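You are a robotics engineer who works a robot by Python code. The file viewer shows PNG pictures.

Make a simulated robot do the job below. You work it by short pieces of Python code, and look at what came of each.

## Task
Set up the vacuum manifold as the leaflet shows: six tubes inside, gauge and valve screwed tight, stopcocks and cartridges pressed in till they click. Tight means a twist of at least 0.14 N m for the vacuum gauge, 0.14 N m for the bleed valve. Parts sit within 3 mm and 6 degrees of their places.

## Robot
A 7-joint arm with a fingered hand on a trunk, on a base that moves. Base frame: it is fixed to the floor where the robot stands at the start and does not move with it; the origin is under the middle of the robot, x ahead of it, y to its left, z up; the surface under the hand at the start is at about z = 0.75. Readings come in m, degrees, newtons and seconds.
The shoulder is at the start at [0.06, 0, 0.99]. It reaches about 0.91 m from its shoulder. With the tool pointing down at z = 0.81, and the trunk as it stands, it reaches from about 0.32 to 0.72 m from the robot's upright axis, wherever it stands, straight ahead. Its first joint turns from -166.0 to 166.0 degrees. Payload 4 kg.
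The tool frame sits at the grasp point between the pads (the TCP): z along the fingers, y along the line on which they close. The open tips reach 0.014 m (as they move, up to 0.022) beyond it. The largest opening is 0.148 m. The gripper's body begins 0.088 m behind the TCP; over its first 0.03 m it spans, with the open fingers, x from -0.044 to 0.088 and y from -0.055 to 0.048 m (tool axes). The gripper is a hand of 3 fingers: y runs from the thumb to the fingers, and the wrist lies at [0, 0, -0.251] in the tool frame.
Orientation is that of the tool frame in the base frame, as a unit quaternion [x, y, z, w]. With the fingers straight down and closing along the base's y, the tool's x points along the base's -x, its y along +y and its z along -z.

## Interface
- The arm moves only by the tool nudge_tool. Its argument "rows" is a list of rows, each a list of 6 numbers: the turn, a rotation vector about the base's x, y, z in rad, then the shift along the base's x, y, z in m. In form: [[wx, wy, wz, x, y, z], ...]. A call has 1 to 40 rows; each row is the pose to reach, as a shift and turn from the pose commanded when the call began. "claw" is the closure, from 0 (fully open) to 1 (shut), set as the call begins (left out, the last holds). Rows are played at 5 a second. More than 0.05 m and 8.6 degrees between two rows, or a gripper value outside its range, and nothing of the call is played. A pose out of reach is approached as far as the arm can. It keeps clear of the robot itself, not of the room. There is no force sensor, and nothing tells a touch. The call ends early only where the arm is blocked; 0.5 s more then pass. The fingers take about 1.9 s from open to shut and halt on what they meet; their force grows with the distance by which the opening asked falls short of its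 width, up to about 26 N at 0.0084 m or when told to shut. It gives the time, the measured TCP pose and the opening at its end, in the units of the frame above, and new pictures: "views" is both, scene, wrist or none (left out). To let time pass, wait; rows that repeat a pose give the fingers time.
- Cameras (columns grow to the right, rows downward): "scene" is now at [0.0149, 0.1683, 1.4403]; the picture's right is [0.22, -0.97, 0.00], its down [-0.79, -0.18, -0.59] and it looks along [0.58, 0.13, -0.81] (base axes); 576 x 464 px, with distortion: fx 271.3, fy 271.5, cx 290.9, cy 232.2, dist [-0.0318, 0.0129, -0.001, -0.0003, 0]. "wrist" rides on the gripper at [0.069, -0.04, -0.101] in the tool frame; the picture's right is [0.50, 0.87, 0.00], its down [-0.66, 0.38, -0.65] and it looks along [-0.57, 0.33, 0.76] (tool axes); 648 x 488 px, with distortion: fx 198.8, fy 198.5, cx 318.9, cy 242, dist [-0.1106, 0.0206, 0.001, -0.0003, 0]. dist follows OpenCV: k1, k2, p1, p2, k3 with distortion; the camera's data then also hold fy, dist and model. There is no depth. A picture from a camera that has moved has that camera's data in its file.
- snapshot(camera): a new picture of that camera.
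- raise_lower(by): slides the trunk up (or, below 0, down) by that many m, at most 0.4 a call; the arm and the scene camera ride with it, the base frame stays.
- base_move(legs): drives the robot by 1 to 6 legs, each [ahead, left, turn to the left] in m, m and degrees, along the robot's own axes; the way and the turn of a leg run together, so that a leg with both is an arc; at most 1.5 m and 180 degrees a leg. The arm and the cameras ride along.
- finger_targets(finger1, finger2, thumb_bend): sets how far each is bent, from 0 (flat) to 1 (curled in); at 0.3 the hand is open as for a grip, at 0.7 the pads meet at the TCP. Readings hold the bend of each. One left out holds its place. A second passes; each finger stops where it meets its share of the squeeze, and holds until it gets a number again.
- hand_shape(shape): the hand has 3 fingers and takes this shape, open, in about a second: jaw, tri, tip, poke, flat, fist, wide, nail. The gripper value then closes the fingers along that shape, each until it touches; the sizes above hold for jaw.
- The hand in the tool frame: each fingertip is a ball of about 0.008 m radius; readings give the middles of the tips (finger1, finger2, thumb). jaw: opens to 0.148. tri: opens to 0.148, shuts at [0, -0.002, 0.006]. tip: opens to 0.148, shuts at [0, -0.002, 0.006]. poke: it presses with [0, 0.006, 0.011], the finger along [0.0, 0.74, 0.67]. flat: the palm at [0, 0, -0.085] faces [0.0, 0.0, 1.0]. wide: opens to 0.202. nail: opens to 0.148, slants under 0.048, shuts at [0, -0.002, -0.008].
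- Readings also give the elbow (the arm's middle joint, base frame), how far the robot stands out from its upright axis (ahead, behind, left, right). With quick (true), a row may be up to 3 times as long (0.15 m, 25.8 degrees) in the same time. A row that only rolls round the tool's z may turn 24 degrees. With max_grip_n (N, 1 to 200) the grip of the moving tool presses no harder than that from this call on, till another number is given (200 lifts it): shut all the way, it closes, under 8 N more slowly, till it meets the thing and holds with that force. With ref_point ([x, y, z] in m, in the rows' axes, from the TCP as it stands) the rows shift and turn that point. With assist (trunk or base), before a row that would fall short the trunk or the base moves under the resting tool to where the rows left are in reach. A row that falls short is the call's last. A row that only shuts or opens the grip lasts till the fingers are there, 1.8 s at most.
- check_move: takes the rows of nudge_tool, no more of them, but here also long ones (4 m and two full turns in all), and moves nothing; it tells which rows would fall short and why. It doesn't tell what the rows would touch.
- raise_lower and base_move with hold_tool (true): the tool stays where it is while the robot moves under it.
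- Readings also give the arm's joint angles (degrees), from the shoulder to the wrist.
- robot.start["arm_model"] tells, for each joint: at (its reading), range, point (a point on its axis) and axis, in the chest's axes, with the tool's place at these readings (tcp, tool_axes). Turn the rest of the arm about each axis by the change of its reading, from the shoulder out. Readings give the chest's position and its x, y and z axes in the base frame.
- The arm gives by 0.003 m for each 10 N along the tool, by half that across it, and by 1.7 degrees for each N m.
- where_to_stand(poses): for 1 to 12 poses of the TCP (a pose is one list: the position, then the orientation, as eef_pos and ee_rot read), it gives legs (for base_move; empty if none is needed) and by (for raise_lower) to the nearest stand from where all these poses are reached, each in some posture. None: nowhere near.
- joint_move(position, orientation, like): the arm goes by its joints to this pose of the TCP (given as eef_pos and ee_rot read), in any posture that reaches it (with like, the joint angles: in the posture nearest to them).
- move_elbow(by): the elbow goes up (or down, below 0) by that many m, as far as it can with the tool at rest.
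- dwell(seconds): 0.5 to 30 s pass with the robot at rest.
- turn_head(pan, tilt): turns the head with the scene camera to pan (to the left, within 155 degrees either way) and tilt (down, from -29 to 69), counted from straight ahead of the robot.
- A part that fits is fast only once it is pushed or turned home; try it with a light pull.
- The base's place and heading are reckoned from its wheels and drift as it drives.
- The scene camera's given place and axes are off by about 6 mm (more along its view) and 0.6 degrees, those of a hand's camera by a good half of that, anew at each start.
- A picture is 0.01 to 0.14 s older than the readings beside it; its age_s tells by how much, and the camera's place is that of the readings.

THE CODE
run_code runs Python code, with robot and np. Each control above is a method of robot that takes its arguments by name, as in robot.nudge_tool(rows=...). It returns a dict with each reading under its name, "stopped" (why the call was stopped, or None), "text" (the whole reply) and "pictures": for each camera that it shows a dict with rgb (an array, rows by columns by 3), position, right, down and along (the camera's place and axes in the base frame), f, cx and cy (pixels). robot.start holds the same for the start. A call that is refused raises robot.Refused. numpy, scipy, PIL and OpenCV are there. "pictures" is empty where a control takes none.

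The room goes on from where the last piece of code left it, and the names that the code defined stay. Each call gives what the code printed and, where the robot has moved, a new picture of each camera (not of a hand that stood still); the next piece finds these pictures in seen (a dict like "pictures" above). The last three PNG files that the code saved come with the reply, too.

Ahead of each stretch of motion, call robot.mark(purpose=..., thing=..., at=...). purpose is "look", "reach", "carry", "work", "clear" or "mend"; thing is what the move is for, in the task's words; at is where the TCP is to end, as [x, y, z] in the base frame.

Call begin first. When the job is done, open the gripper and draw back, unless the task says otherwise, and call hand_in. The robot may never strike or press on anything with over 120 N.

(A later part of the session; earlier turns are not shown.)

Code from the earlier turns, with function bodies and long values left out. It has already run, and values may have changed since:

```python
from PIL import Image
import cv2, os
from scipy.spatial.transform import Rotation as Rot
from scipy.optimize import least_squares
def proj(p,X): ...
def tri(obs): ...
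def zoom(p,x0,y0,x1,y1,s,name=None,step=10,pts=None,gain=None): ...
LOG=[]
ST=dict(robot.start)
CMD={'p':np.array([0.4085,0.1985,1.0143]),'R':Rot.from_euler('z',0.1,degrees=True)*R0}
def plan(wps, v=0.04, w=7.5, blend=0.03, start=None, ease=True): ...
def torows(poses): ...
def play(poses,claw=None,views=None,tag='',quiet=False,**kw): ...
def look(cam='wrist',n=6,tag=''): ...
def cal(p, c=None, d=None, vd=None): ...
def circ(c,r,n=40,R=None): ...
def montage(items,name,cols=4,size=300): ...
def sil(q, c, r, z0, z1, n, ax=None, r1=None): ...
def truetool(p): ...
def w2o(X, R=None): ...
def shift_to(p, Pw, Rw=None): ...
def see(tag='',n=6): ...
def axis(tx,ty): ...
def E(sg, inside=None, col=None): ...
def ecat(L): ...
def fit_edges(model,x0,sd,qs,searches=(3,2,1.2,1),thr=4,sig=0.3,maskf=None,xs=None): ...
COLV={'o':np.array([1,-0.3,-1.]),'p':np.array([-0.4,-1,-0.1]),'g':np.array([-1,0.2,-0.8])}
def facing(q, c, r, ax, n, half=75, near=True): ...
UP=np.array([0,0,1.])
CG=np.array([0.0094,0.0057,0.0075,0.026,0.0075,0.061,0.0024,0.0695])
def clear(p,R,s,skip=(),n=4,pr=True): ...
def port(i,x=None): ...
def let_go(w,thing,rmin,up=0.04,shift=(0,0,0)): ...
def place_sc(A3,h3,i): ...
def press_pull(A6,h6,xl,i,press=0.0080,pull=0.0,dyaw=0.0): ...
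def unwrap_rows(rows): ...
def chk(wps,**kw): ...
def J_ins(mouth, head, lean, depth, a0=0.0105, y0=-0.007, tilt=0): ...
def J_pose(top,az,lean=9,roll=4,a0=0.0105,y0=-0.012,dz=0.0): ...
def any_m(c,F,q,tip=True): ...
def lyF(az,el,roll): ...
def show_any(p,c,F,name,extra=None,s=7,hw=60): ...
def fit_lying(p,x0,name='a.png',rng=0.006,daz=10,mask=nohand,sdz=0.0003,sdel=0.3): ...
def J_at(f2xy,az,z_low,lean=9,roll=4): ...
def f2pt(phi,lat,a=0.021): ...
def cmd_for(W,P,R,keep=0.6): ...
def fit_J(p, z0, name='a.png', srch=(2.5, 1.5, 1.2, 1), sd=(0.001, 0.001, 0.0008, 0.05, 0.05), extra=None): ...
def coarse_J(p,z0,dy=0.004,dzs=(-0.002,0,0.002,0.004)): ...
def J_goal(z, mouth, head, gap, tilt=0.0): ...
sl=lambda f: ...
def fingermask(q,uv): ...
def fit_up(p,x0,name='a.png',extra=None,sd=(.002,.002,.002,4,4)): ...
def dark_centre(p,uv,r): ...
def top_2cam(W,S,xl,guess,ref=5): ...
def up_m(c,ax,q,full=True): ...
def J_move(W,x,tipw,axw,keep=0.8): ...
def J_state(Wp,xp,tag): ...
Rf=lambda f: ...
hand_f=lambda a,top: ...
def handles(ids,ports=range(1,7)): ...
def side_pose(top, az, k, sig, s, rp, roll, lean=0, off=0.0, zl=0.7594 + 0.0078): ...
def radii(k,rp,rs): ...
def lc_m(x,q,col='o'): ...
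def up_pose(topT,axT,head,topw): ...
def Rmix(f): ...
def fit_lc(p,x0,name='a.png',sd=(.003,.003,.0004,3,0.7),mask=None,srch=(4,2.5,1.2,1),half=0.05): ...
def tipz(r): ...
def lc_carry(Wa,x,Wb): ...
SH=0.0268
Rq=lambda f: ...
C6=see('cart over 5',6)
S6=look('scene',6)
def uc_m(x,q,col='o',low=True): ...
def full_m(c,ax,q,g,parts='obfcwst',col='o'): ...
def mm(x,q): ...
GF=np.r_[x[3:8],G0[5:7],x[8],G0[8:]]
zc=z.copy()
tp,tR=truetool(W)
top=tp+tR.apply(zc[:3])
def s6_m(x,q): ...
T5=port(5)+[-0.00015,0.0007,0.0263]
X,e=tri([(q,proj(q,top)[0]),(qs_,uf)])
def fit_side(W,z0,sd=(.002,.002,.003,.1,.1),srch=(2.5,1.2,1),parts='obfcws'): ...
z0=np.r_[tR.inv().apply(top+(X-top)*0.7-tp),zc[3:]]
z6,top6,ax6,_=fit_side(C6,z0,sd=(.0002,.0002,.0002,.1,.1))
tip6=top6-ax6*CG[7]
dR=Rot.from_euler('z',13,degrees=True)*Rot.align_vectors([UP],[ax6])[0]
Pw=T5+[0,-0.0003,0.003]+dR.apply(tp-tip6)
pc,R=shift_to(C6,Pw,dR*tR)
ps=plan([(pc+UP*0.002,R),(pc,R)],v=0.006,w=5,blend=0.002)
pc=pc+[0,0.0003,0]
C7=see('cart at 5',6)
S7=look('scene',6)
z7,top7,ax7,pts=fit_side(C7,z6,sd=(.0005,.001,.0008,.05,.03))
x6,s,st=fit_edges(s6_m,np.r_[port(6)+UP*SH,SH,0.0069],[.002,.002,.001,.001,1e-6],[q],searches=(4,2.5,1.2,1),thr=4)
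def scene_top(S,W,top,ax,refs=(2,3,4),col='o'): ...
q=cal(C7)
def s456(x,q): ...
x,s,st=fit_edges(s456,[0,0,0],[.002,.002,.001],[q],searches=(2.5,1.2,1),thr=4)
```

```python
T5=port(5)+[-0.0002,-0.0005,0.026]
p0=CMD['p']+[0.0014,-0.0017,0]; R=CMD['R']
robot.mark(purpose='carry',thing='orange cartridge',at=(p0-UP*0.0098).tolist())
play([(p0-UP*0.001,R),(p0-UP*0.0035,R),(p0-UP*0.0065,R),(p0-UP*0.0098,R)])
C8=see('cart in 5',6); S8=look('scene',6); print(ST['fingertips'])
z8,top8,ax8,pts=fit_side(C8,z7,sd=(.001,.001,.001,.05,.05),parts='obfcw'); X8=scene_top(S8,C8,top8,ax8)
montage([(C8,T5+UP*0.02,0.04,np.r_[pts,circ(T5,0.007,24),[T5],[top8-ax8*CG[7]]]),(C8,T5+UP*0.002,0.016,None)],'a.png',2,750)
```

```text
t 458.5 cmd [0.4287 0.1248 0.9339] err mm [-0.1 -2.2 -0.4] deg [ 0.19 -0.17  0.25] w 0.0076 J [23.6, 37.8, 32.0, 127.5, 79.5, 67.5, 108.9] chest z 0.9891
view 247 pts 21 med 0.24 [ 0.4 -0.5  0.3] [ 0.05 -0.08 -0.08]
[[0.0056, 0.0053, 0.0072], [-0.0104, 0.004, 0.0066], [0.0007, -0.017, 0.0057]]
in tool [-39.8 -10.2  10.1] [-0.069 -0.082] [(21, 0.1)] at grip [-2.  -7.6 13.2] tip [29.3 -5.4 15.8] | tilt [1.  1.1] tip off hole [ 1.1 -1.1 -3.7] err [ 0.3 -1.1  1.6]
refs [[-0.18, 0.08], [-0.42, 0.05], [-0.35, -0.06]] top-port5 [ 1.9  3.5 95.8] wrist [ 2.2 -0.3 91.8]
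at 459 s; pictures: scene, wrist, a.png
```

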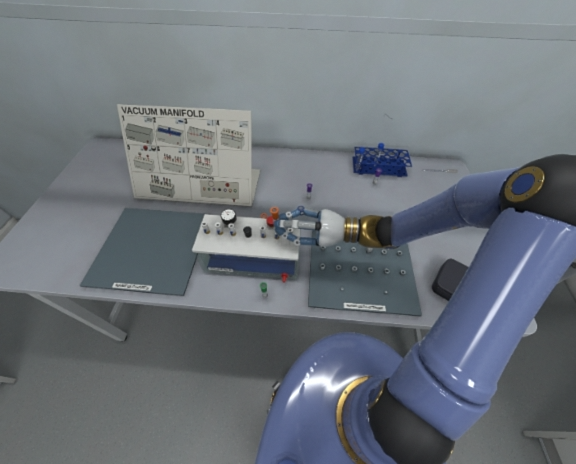

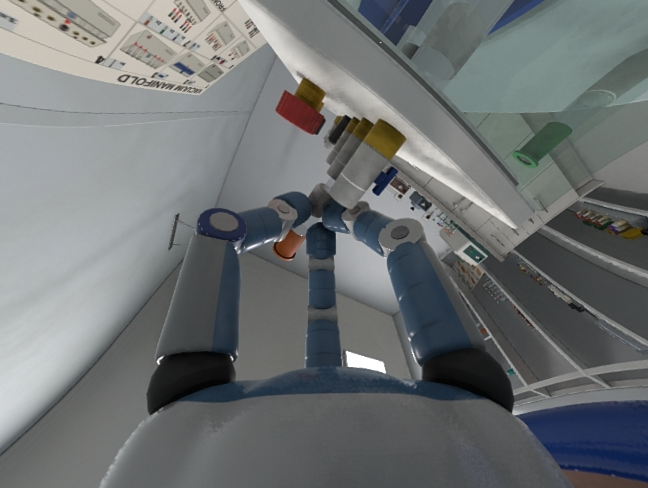

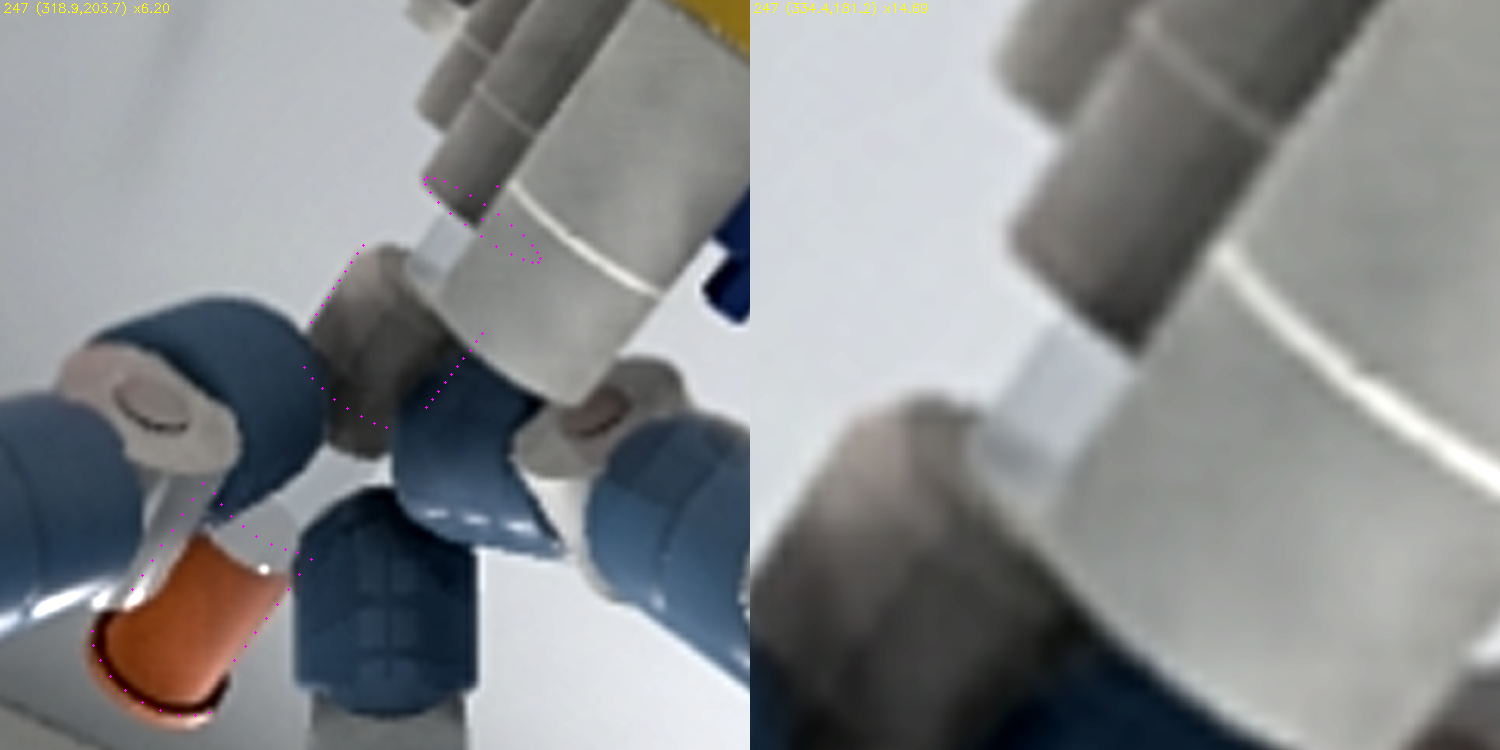

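```python
zz=z7.copy(); zz[0]-=0.005; zz[1]-=0.001
z8,top8,ax8,pts=fit_side(C8,zz,sd=(.003,.002,.004,.1,.1),srch=(3,2,1.2,1),parts='obfc'); X8=scene_top(S8,C8,top8,ax8)
tp,tR=truetool(C8); q=cal(C8)
x,s,st=fit_edges(s456,[0,0,0],[.002,.002,.001],[q],searches=(2.5,1.2,1),thr=4); print('stopcocks',x*1000,s*1000,st)
ims=[zoom(LOG[k],268,150,368,270,7,None,20,gain=True) for k in(245,247)]; Image.fromarray(np.hstack(ims)).save('b.png')
montage([(C8,T5+UP*0.03,0.045,np.r_[pts,circ(T5,0.007,24),[T5],[top8-ax8*CG[7]]]),(S7,T5+UP*0.035,0.05,None),(S8,T5+UP*0.035,0.05,None)],'a.png',3,520)
```

```text
in tool [-47.4  -8.3  14.6] [-0.038 -0.085] [(29, 0.13)] at grip [-9.6 -6.8 17.8] tip [21.8 -5.6 20.5] | tilt [-0.7  0.8] tip off hole [0.5 4.3 3.3] err [ 0.3 -1.1  1.6]
refs [[-0.18, 0.08], [-0.42, 0.05], [-0.35, -0.06]] top-port5 [ 0.7  3.  98. ] wrist [-0.5  4.7 98.8]
stopcocks [ 0.45735463  0.03085538 -0.12800107] [0.15726704 0.32770668 0.11696317] [(42, 0.25)]
at 459 s; pictures: b.png, a.png
```

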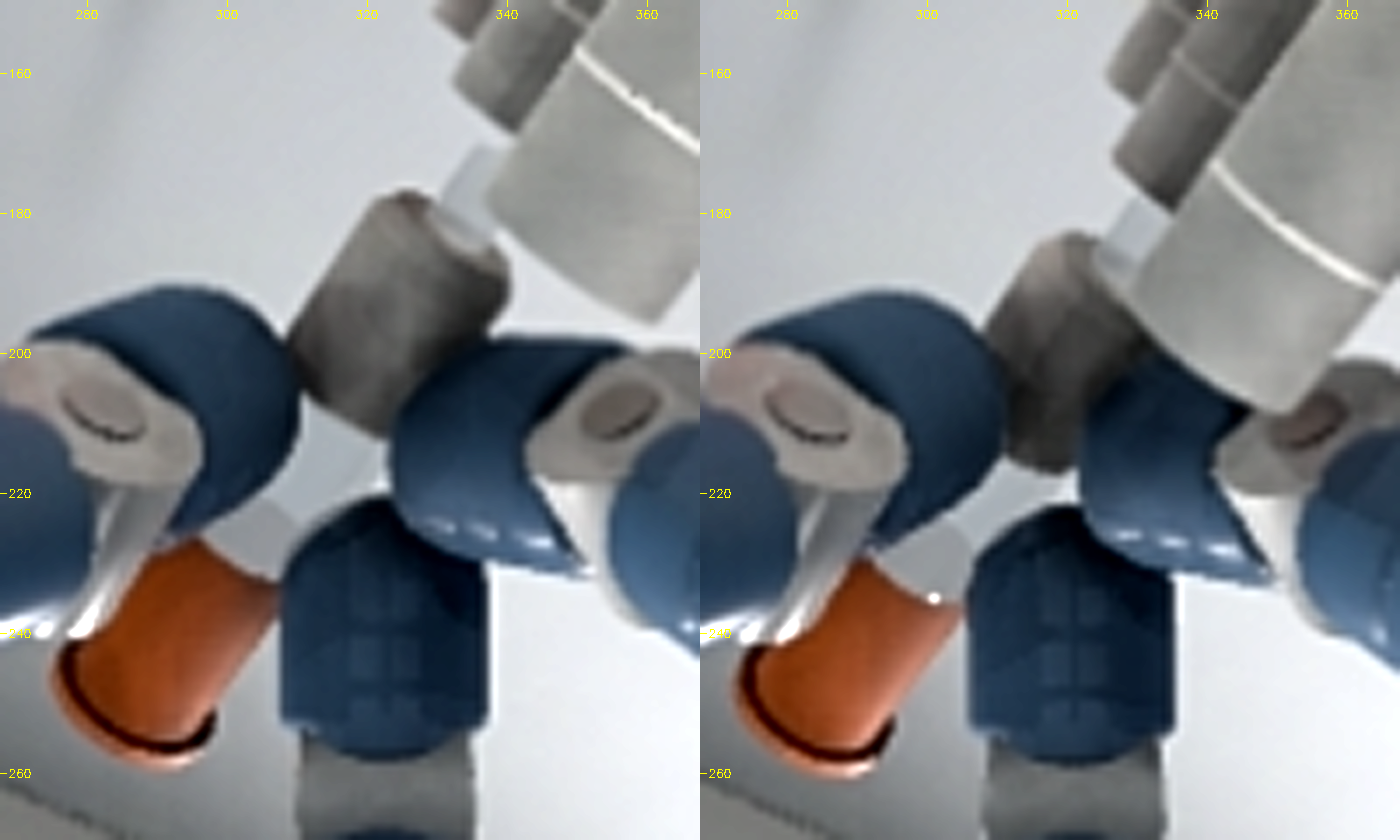

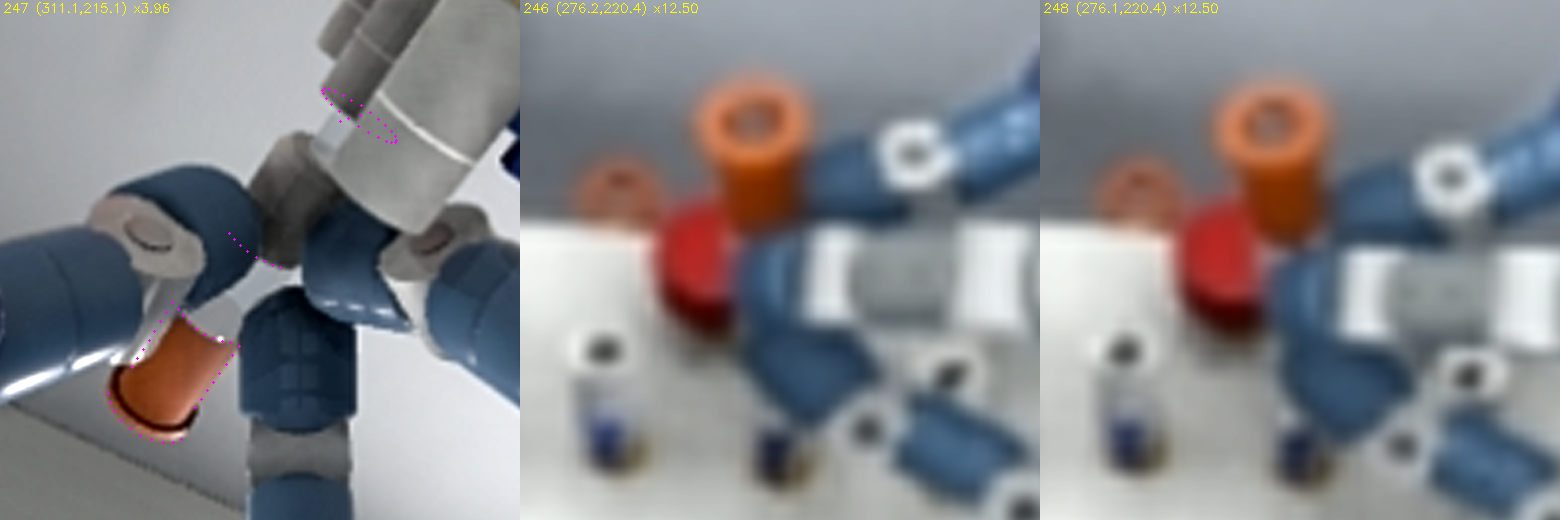

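```python
S8b=look('scene',24); C8b=see('cart on 5',24)
def orange_c(S,uv0):
    im=S['rgb'].astype(float); o=np.clip(im[...,0]-im[...,2],0,None); U,V=np.meshgrid(np.arange(int(uv0[0])-7,int(uv0[0])+9),np.arange(int(uv0[1])-7,int(uv0[1])+9))
    return o[V,U]
qs_=cal(S8b); uv0=proj(qs_,top8)[0]
np.set_printoptions(linewidth=200)
from scipy.ndimage import map_coordinates
def tmatch(Sa,Sb,uva,uvb,half=(5,5,5,2)):
    U,V=np.meshgrid(np.arange(-half[0],half[1]+.1,0.5),np.arange(-half[2],half[3]+.1,0.5))
    ch=lambda S:(lambda im:im[...,0]-im[...,2])(S['rgb'].astype(float))
    A=map_coordinates(ch(Sa),[V+uva[1],U+uva[0]],order=3); Bi=ch(Sb)
    r=least_squares(lambda d:(map_coordinates(Bi,[V+uvb[1]+d[1],U+uvb[0]+d[0]],order=3)*d[2]+d[3]-A).ravel(),[0.01,0.01,1,0]); return uvb+r.x[:2]
u7=proj(cal(S7),top7)[0]
for S_,W_,t_ in((S6,C6,top6),(S8b,C8b,top8)):
    ub=tmatch(S7,S_,u7,proj(cal(S_),t_)[0]); X,e=tri([(cal(W_),proj(cal(W_),t_)[0]),(cal(S_),ub)]); print(ub.round(2),((X-port(5))*1000).round(1),e,'wrist',((t_-port(5))*1000).round(1))
print(((top7-port(5))*1000).round(1),qs_['position'],cal(S7)['position'],cal(C8b)['position'])
zoom(C8b,300,160,350,225,18,'a.png',5,gain=True)
```

```text
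view 250 pts 21 med 0.24 [ 0.4 -0.5  0.3] [ 0.05 -0.08 -0.08]
[275.64 207.33] [  1.5  -0.5 106.8] [array([ 0.4, -0.1]), array([ 0.1, -0.1])] wrist [  1.6   0.3 107.8]
[274.58 210.49] [ 0.3  2.  96.5] [array([ 0.3, -0.1]), array([ 0. , -0.1])] wrist [-0.5  4.7 98.8]
[-1.3  1.4 99.5] [0.04536885 0.01477241 1.45443797] [0.04536716 0.01507464 1.45443816] [0.47979952 0.02188954 0.88385595]
at 459 s; pictures: a.png
```

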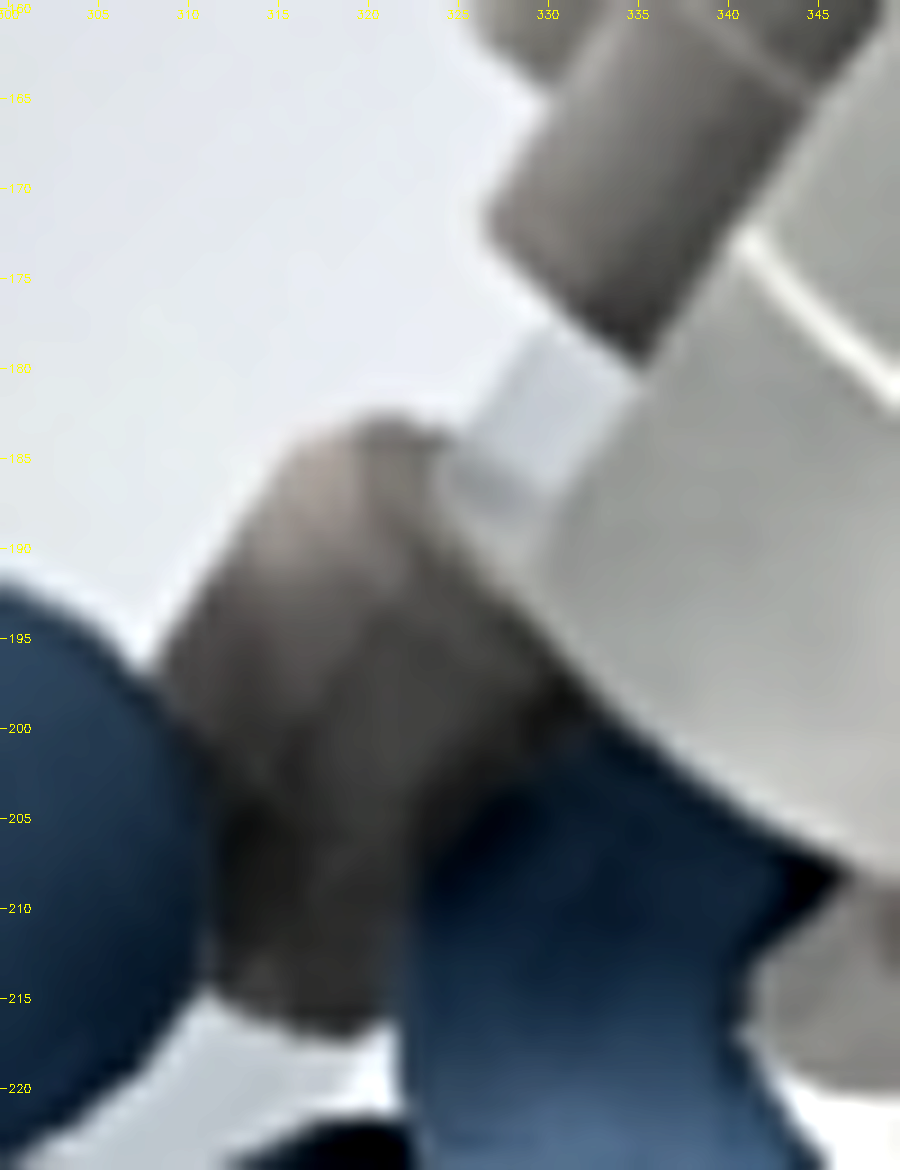

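```python
def rectify(W,c,half=(0.014,0.016),n=(560,640)):
    q=cal(W); v=c-q['position']; v[2]=0; v/=np.linalg.norm(v); u=np.cross(v,UP)
    A,B=np.meshgrid(np.linspace(-half[0],half[0],n[0]),np.linspace(half[1],-half[1],n[1])); X=c+A[...,None]*u+B[...,None]*UP
    uv=proj(q,X.reshape(-1,3)).reshape(n[1],n[0],2).astype(np.float32); im=cv2.remap(W['rgb'],uv[...,0],uv[...,1],cv2.INTER_CUBIC).astype(float)
    im=np.ascontiguousarray(np.clip((im-60)/(200-60)*255,0,255).astype(np.uint8))
    for k in range(-int(half[1]*1000),int(half[1]*1000)+1):
        y=int((half[1]-k/1000)/(2*half[1])*(n[1]-1)); cv2.line(im,(0,y),(12 if k%5==0 else 6,y),(255,255,0),1)
        if k%5==0: cv2.putText(im,str(k),(14,y+4),0,0.45,(255,255,0),1)
    for k in range(-int(half[0]*1000),int(half[0]*1000)+1):
        x=int((half[0]+k/1000)/(2*half[0])*(n[0]-1)); cv2.line(im,(x,0),(x,12 if k%5==0 else 6),(255,255,0),1)
    return im
H5a=port(5)+[-0.00023,-0.00085,0.0259]; H5b=port(5)+[0.00046,0.00003,0.0259]
Image.fromarray(np.hstack([rectify(C7,H5a+UP*0.01,(0.013,0.02),(650,1000)),rectify(C8b,H5b+UP*0.01,(0.013,0.02),(650,1000))])).save('a.png')
q=cal(C8b)
for zt in(0.0008,0.0,-0.001):
    def m3(x,q):
        ax=axis(x[2],x[3]); return full_m(H5b+[x[0],x[1],zt]+ax*CG[7],ax,q,GF,'obfc')
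    x,s,st=fit_edges(m3,[0,-0.002,0,3],[.003,.006,4,8],[q],searches=(3,2,1.2,1),thr=5,maskf=fingermask); print(zt,(x[:2]*1000).round(1),x[2:].round(1),st,'top',((H5b+[x[0],x[1],zt]+axis(x[2],x[3])*CG[7]-port(5))*1000).round(1))
```

```text
0.0008 [ 1.9 -2.3] [-1.4  3.7] [(28, 0.14)] top [ 0.7  2.2 96. ]
0.0 [ 2.3 -4.3] [-1.3  4.8] [(26, 0.08)] top [ 1.2  1.5 95.1]
-0.001 [ 3.  -6.7] [-1.4  5.9] [(24, 0.11)] top [ 1.7  0.5 94. ]
at 459 s; pictures: a.png
```

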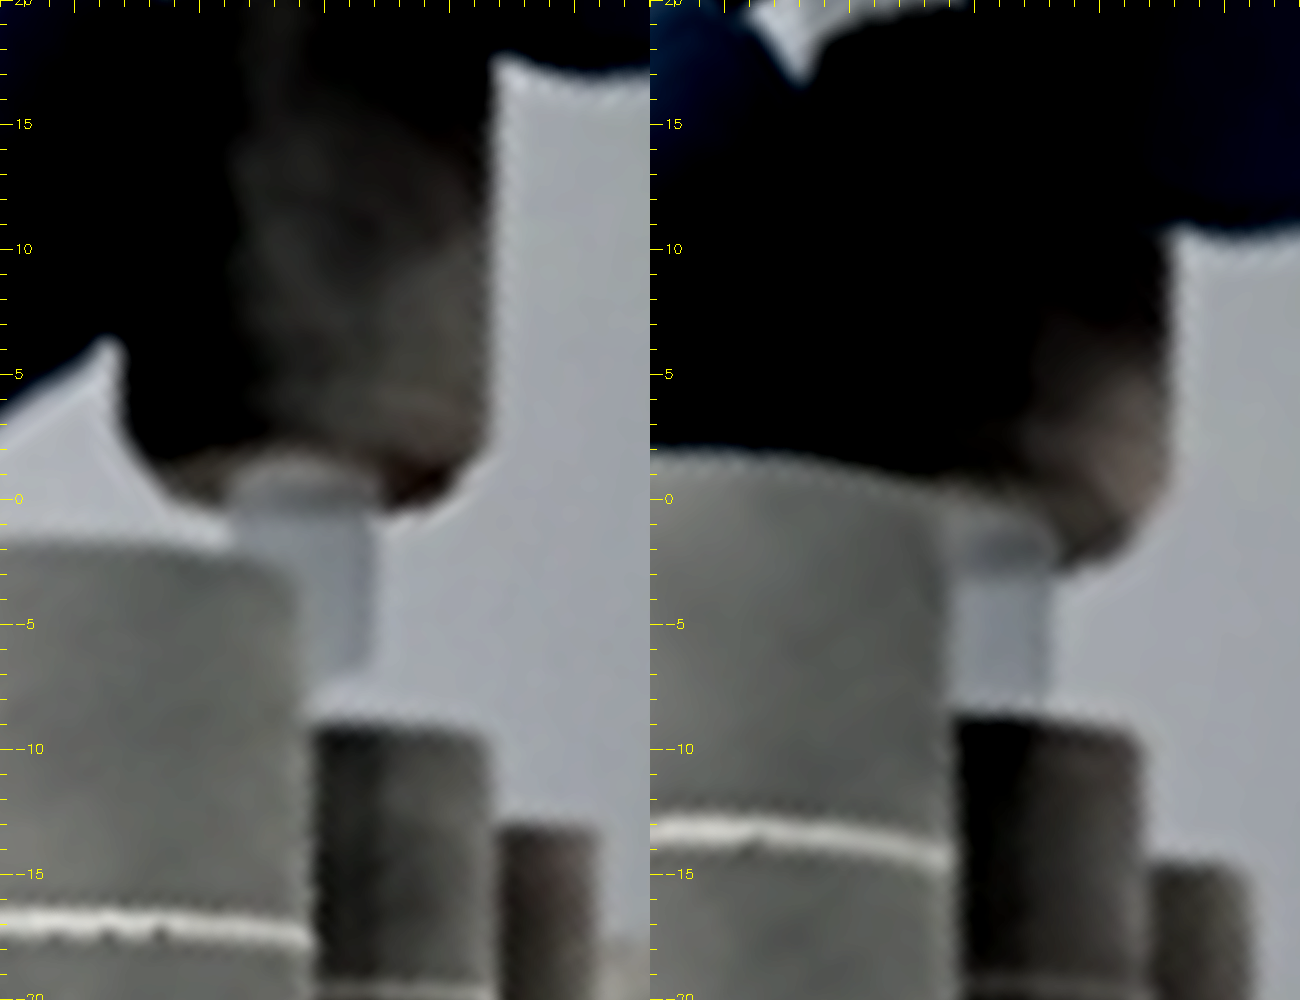

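```python
def scene_tilt(S,top):
    q=cal(S); im=S['rgb'].astype(float); o=im[...,0]-im[...,2]; out=[]
    for s in(0.0,0.012,0.015,0.018,0.021,0.024):
        c=top-UP*s; v=q['position']-c; v[2]=0; v/=np.linalg.norm(v); u=np.cross(UP,v); t=np.linspace(-0.014,0.014,113)
        uv=proj(q,c+np.outer(t,u)); f=map_coordinates(o,[uv[:,1],uv[:,0]],order=3); lo=np.percentile(f,8); hi=f[36:77].max() if s==0 else f[46:67].mean(); th=(hi+max(lo,-15))/2 if s else 45
        idx=np.where(f>th)[0]
        if len(idx)<5 or idx[0]==0 or idx[-1]==112: out.append(None); continue
        a=np.interp(th,f[idx[0]-1:idx[0]+1],t[idx[0]-1:idx[0]+1]); b=np.interp(th,f[idx[-1]:idx[-1]+2][::-1],t[idx[-1]:idx[-1]+2][::-1]); out.append((round((a+b)/2*1000*np.sign(u[1]),2),round((b-a)*1000,1)))
    print(S['id'],[None if x is None else tuple(map(float,x)) for x in out])
scene_tilt(S6,top6); scene_tilt(S7,top7); scene_tilt(S8b,port(5)+[0.0008,0.0016,0.0955])
def rect_s(S,c):
    q=cal(S); v=c-q['position']; v[2]=0; v/=np.linalg.norm(v); u=np.cross(v,UP); A,B=np.meshgrid(np.linspace(-0.02,0.02,400),np.linspace(0.025,-0.085,1100)); X=c+A[...,None]*u+B[...,None]*UP
    uv=proj(q,X.reshape(-1,3)).reshape(1100,400,2).astype(np.float32); im=np.ascontiguousarray(cv2.remap(S['rgb'],uv[...,0],uv[...,1],cv2.INTER_CUBIC))
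    for x in(125,200,275): im[::8,x]=(0,255,0)
    return im
Image.fromarray(np.hstack([rect_s(S6,top6),rect_s(S7,top7),rect_s(S8b,port(5)+[0.0008,0.0016,0.0955])])).save('a.png')
```

```text
244 [(0.9, 19.8), (1.6, 15.0), (2.04, 14.6), (2.43, 14.5), (2.73, 14.7), (3.11, 15.2)]
246 [(1.46, 19.7), (1.66, 14.7), (2.07, 15.2), (4.18, 19.5), None, None]
249 [(2.28, 19.7), (1.79, 15.7), (2.54, 17.2), None, None, None]
at 459 s; pictures: a.png
```

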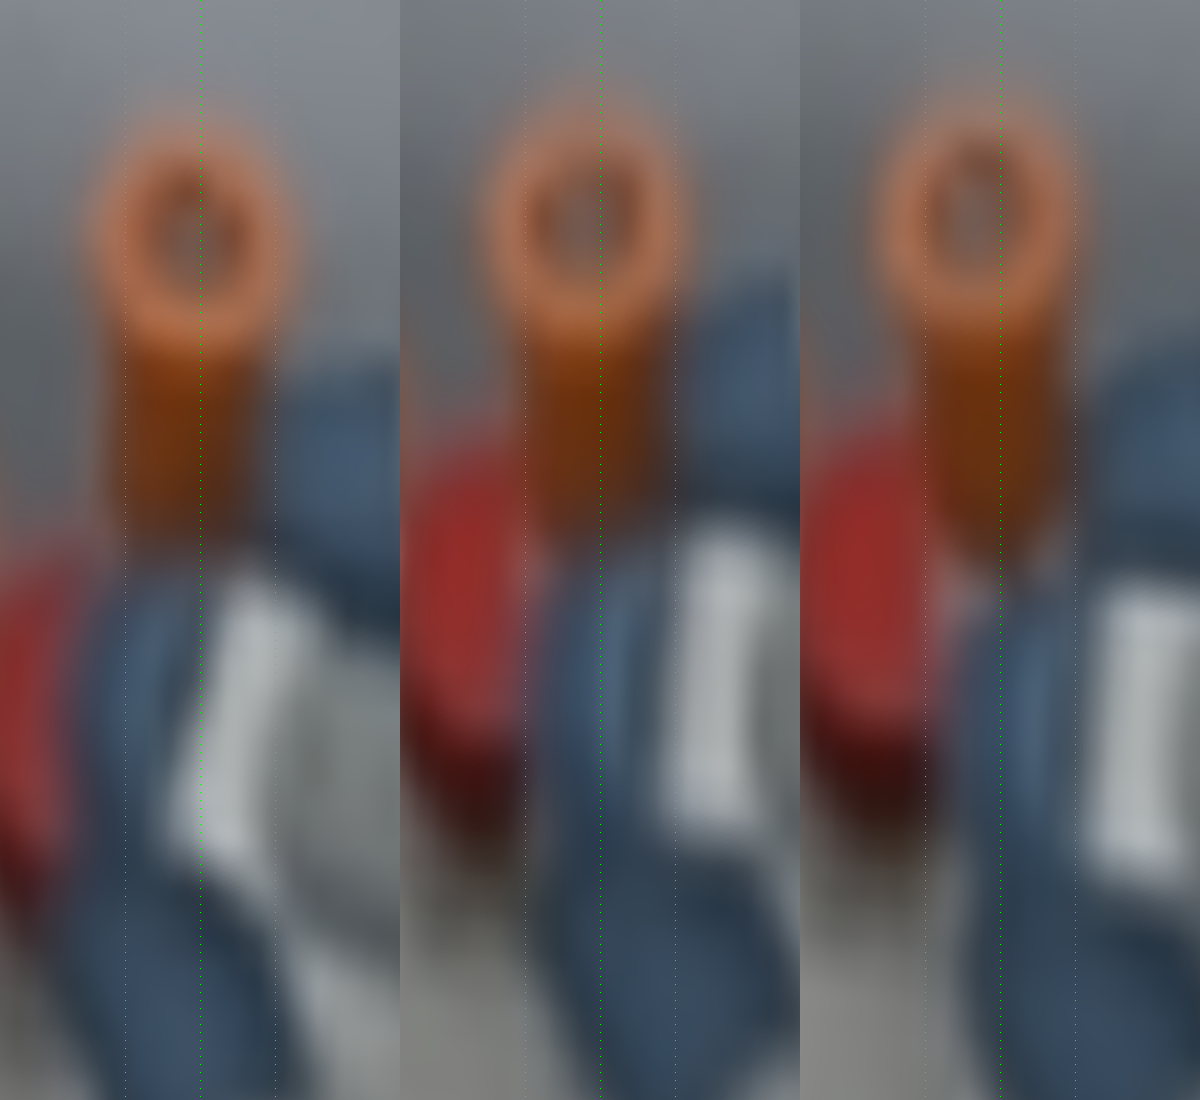

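```python
tp,tR=truetool(C8b); ax8=axis(-1.2,4.5); tip8=H5b+[0.0019,-0.0038,0.0]; top8=tip8+ax8*CG[7]
tT=tR.inv().apply(top8-tp); aT=tR.inv().apply(ax8); print((tT*1000).round(1),aT.round(3),'at x=0',((tT-aT*(-tT[0]))*1000).round(1), 'heading',np.degrees(np.arctan2(*tR.apply([0,0,1])[[1,0]])))
for dh in(0,-4,-8,-13):
  for lev in(1.0,0.6):
    dR=Rot.from_euler('z',dh,degrees=True)*Rot.from_rotvec(Rot.align_vectors([UP],[ax8])[0].as_rotvec()*lev)
    Pw=H5b-UP*0.006+dR.apply(tp-tip8); print(dh,lev,clear(Pw,dR*tR,[0.008,0.010,0.018],pr=False)[:3])
```

```text
[-43.4  -9.3  11.8] [-0.999 -0.034 -0.019] at x=0 [-0.  -7.8 12.7] heading 94.57370678476236
0 1.0 [(3.9, 't5', 'f1tip'), (5.6, 't6', 'f1mid'), (8.7, 'lid', 'f1mid')]
0 0.6 [(3.9, 't5', 'f1tip'), (5.7, 't6', 'f1mid'), (10.3, 'lid', 'f1mid')]
-4 1.0 [(3.9, 't5', 'f1tip'), (7.9, 't6', 'f1tip'), (8.7, 'lid', 'f1mid')]
-4 0.6 [(3.9, 't5', 'f1tip'), (8.0, 't6', 'f1tip'), (10.3, 'lid', 'f1mid')]
-8 1.0 [(3.9, 't5', 'f1tip'), (8.7, 'lid', 'f1mid'), (10.2, 't6', 'f1mid')]
-8 0.6 [(3.9, 't5', 'f1tip'), (10.2, 't6', 'f1tip'), (10.3, 'lid', 'f1mid')]
-13 1.0 [(3.9, 't5', 'f1tip'), (8.7, 'lid', 'f1mid'), (9.9, 't6', 'thtip')]
-13 0.6 [(3.8, 't5', 'f1tip'), (10.3, 'lid', 'f1mid'), (11.0, 't6', 'thtip')]
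at 459 s; pictures: none, as the robot has not moved
```

```python
dR=Rot.from_rotvec(Rot.align_vectors([UP],[ax8])[0].as_rotvec()*0.85)
Pw=H5b+UP*0.0052+dR.apply(tp-tip8); pc,R=shift_to(C8b,Pw,dR*tR); p0,Ra=CMD['p'].copy(),CMD['R']; print((pc-p0)*1000)
Rm=Rot.from_rotvec((R*Ra.inv()).as_rotvec()*0.5)*Ra
robot.mark(purpose='mend',thing='orange cartridge',at=pc.tolist())
play([(p0+UP*0.003,Ra),(np.r_[(p0[:2]+pc[:2])/2,pc[2]+0.0005],Rm),(pc,R)])
C9=see('cart over hole',16); S9=look('scene',16); print(ST['fingertips'])
q=cal(C9); x,s,st=fit_edges(s456,[0,0,0],[.002,.002,.001],[q],searches=(2.5,1.2,1),thr=4); H5c=port(5)+np.r_[x[:2],0.026+x[2]]; print('stopcocks',x*1000,st)
tp9,tR9=truetool(C9); top9=tp9+tR9.apply(tT); ax9=tR9.apply(aT); print('predicted tip',((top9-ax9*CG[7]-H5c)*1000).round(1),np.degrees(ax9[:2]).round(1),'err',((w2o(tp9)-CMD['p'])*1000).round(1))
Image.fromarray(np.hstack([rectify(C8b,H5b+UP*0.01,(0.013,0.02),(650,1000)),rectify(C9,H5c+UP*0.01,(0.013,0.02),(650,1000))])).save('a.png')
Image.fromarray(np.hstack([rect_s(S8b,port(5)+[0.0008,0.0016,0.0955]),rect_s(S9,port(5)+[0,0,0.098])])).save('b.png')
```

```text
[-1.41946554  2.03825576  4.51961905]
t 459.4 cmd [0.4272 0.1268 0.9384] err mm [ 1.5 -0.1 -0.3] deg [-0.11 -0.36  0.29] w 0.0053 J [23.9, 40.2, 32.6, 127.5, 80.6, 69.4, 107.0] chest z 0.989
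view 251 pts 13 med 0.21 [ 1.2 -0.6  1.4] [ 0.1  -0.08 -0.07]
[[0.0074, 0.0016, 0.0071], [-0.0075, 0.003, 0.006], [0.0007, -0.017, 0.0057]]
stopcocks [0.53227121 0.90427473 0.20912555] [(42, 0.23)]
predicted tip [0.2 0.8 3.8] [-0.3  1. ] err [0.5 0.7 0.5]
at 460 s; pictures: scene, wrist, a.png, b.png
```

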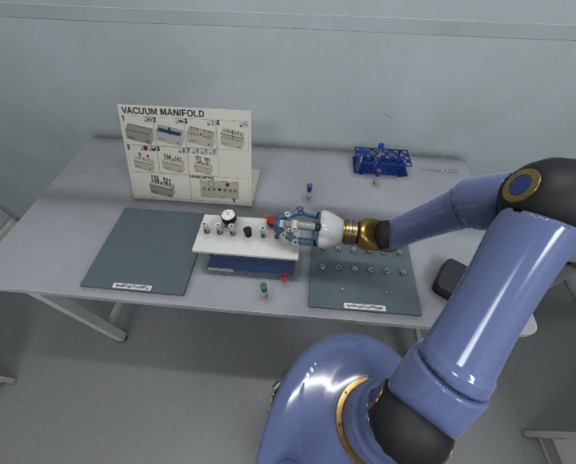

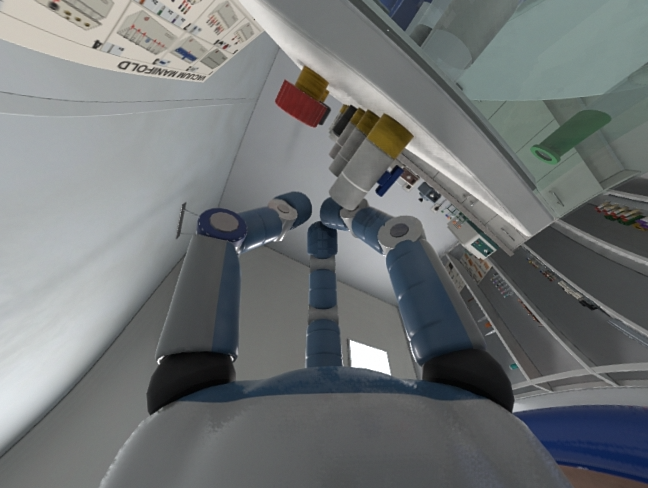

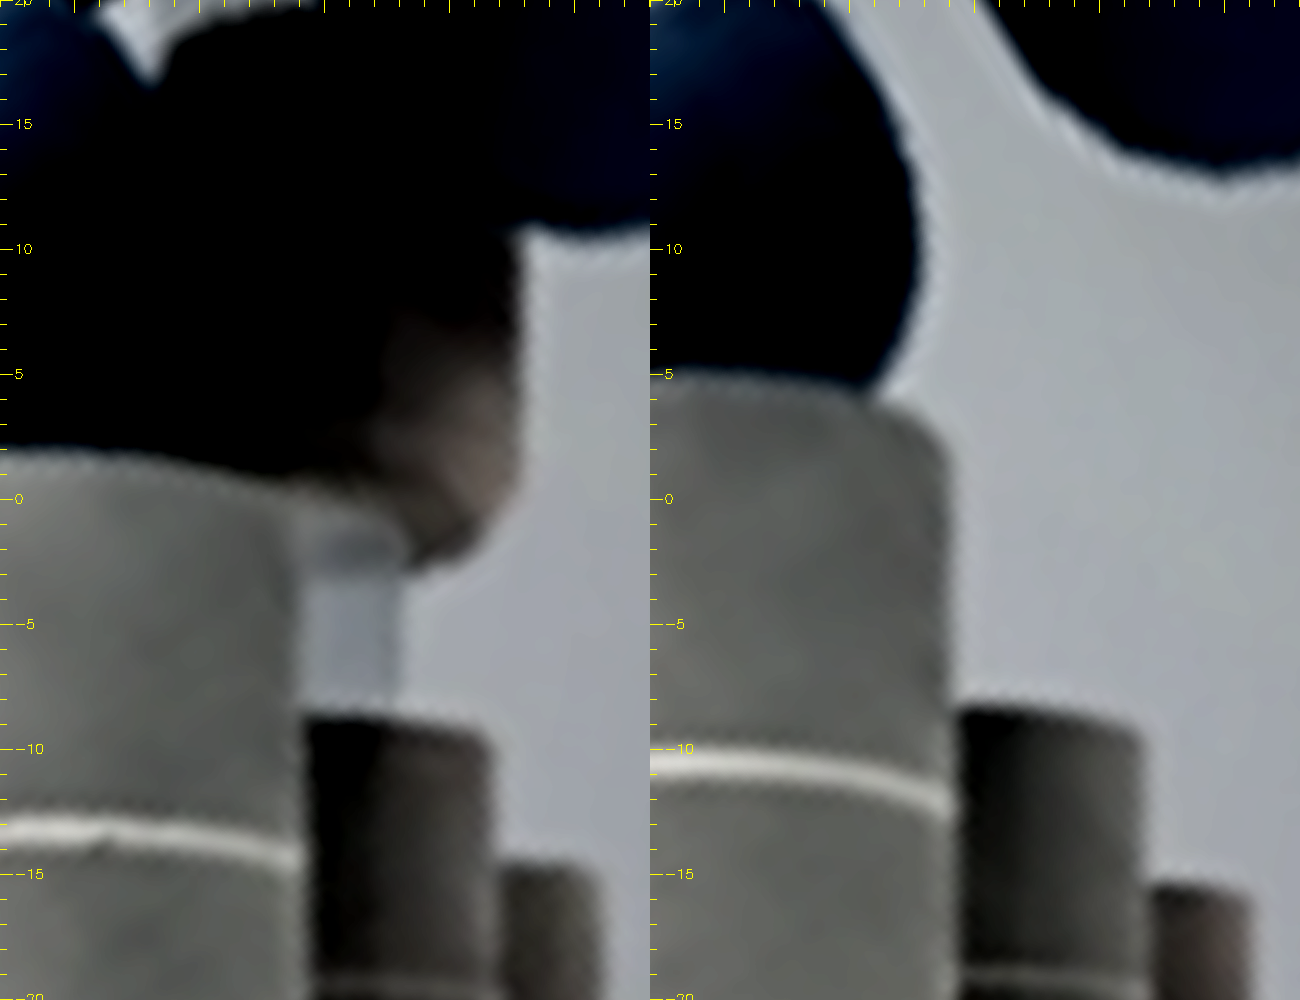

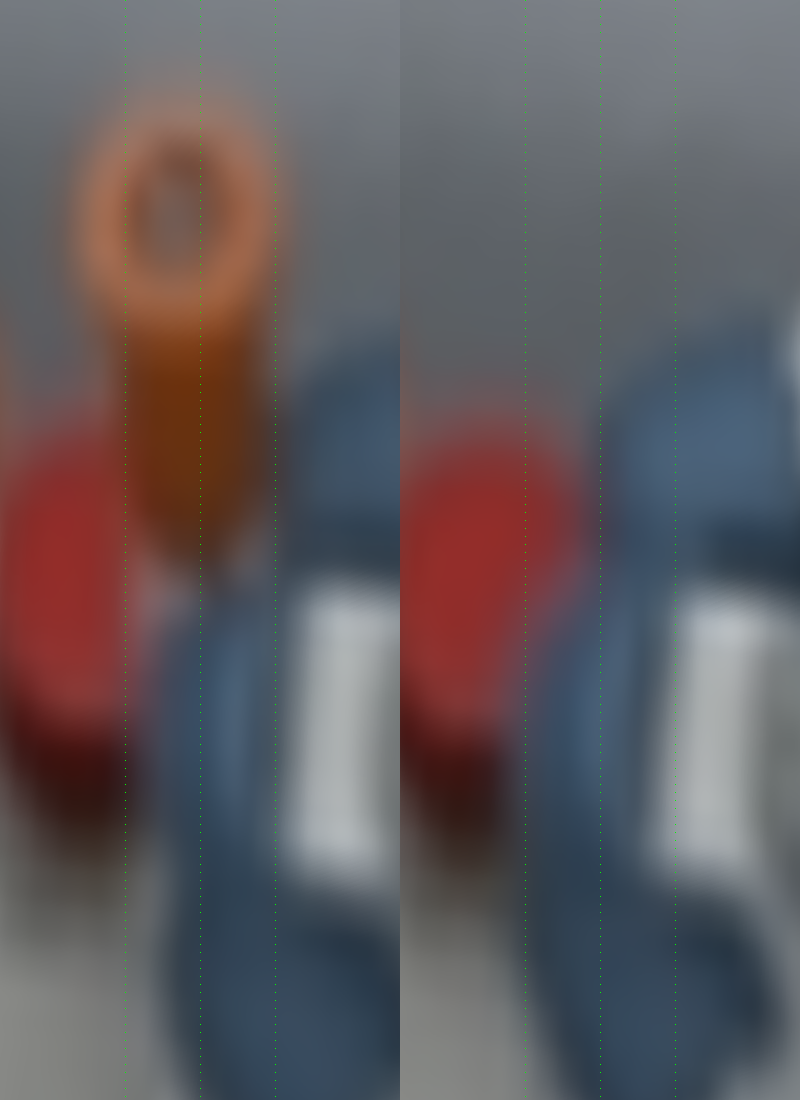

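```python
S9=look('scene',16)
Image.fromarray(cv2.resize(S9['rgb'],None,fx=2.3,fy=2.3,interpolation=cv2.INTER_CUBIC)).save('s.png')
d=np.abs(S9['rgb'].astype(float)-S8b['rgb'].astype(float)).sum(2); Image.fromarray(cv2.resize(np.clip(d*3,0,255).astype(np.uint8),None,fx=2.3,fy=2.3)).save('d.png')
zoom(S9,170,150,380,330,6,'a.png',20)
```

```text
at 460 s; pictures: s.png, d.png, a.png
```

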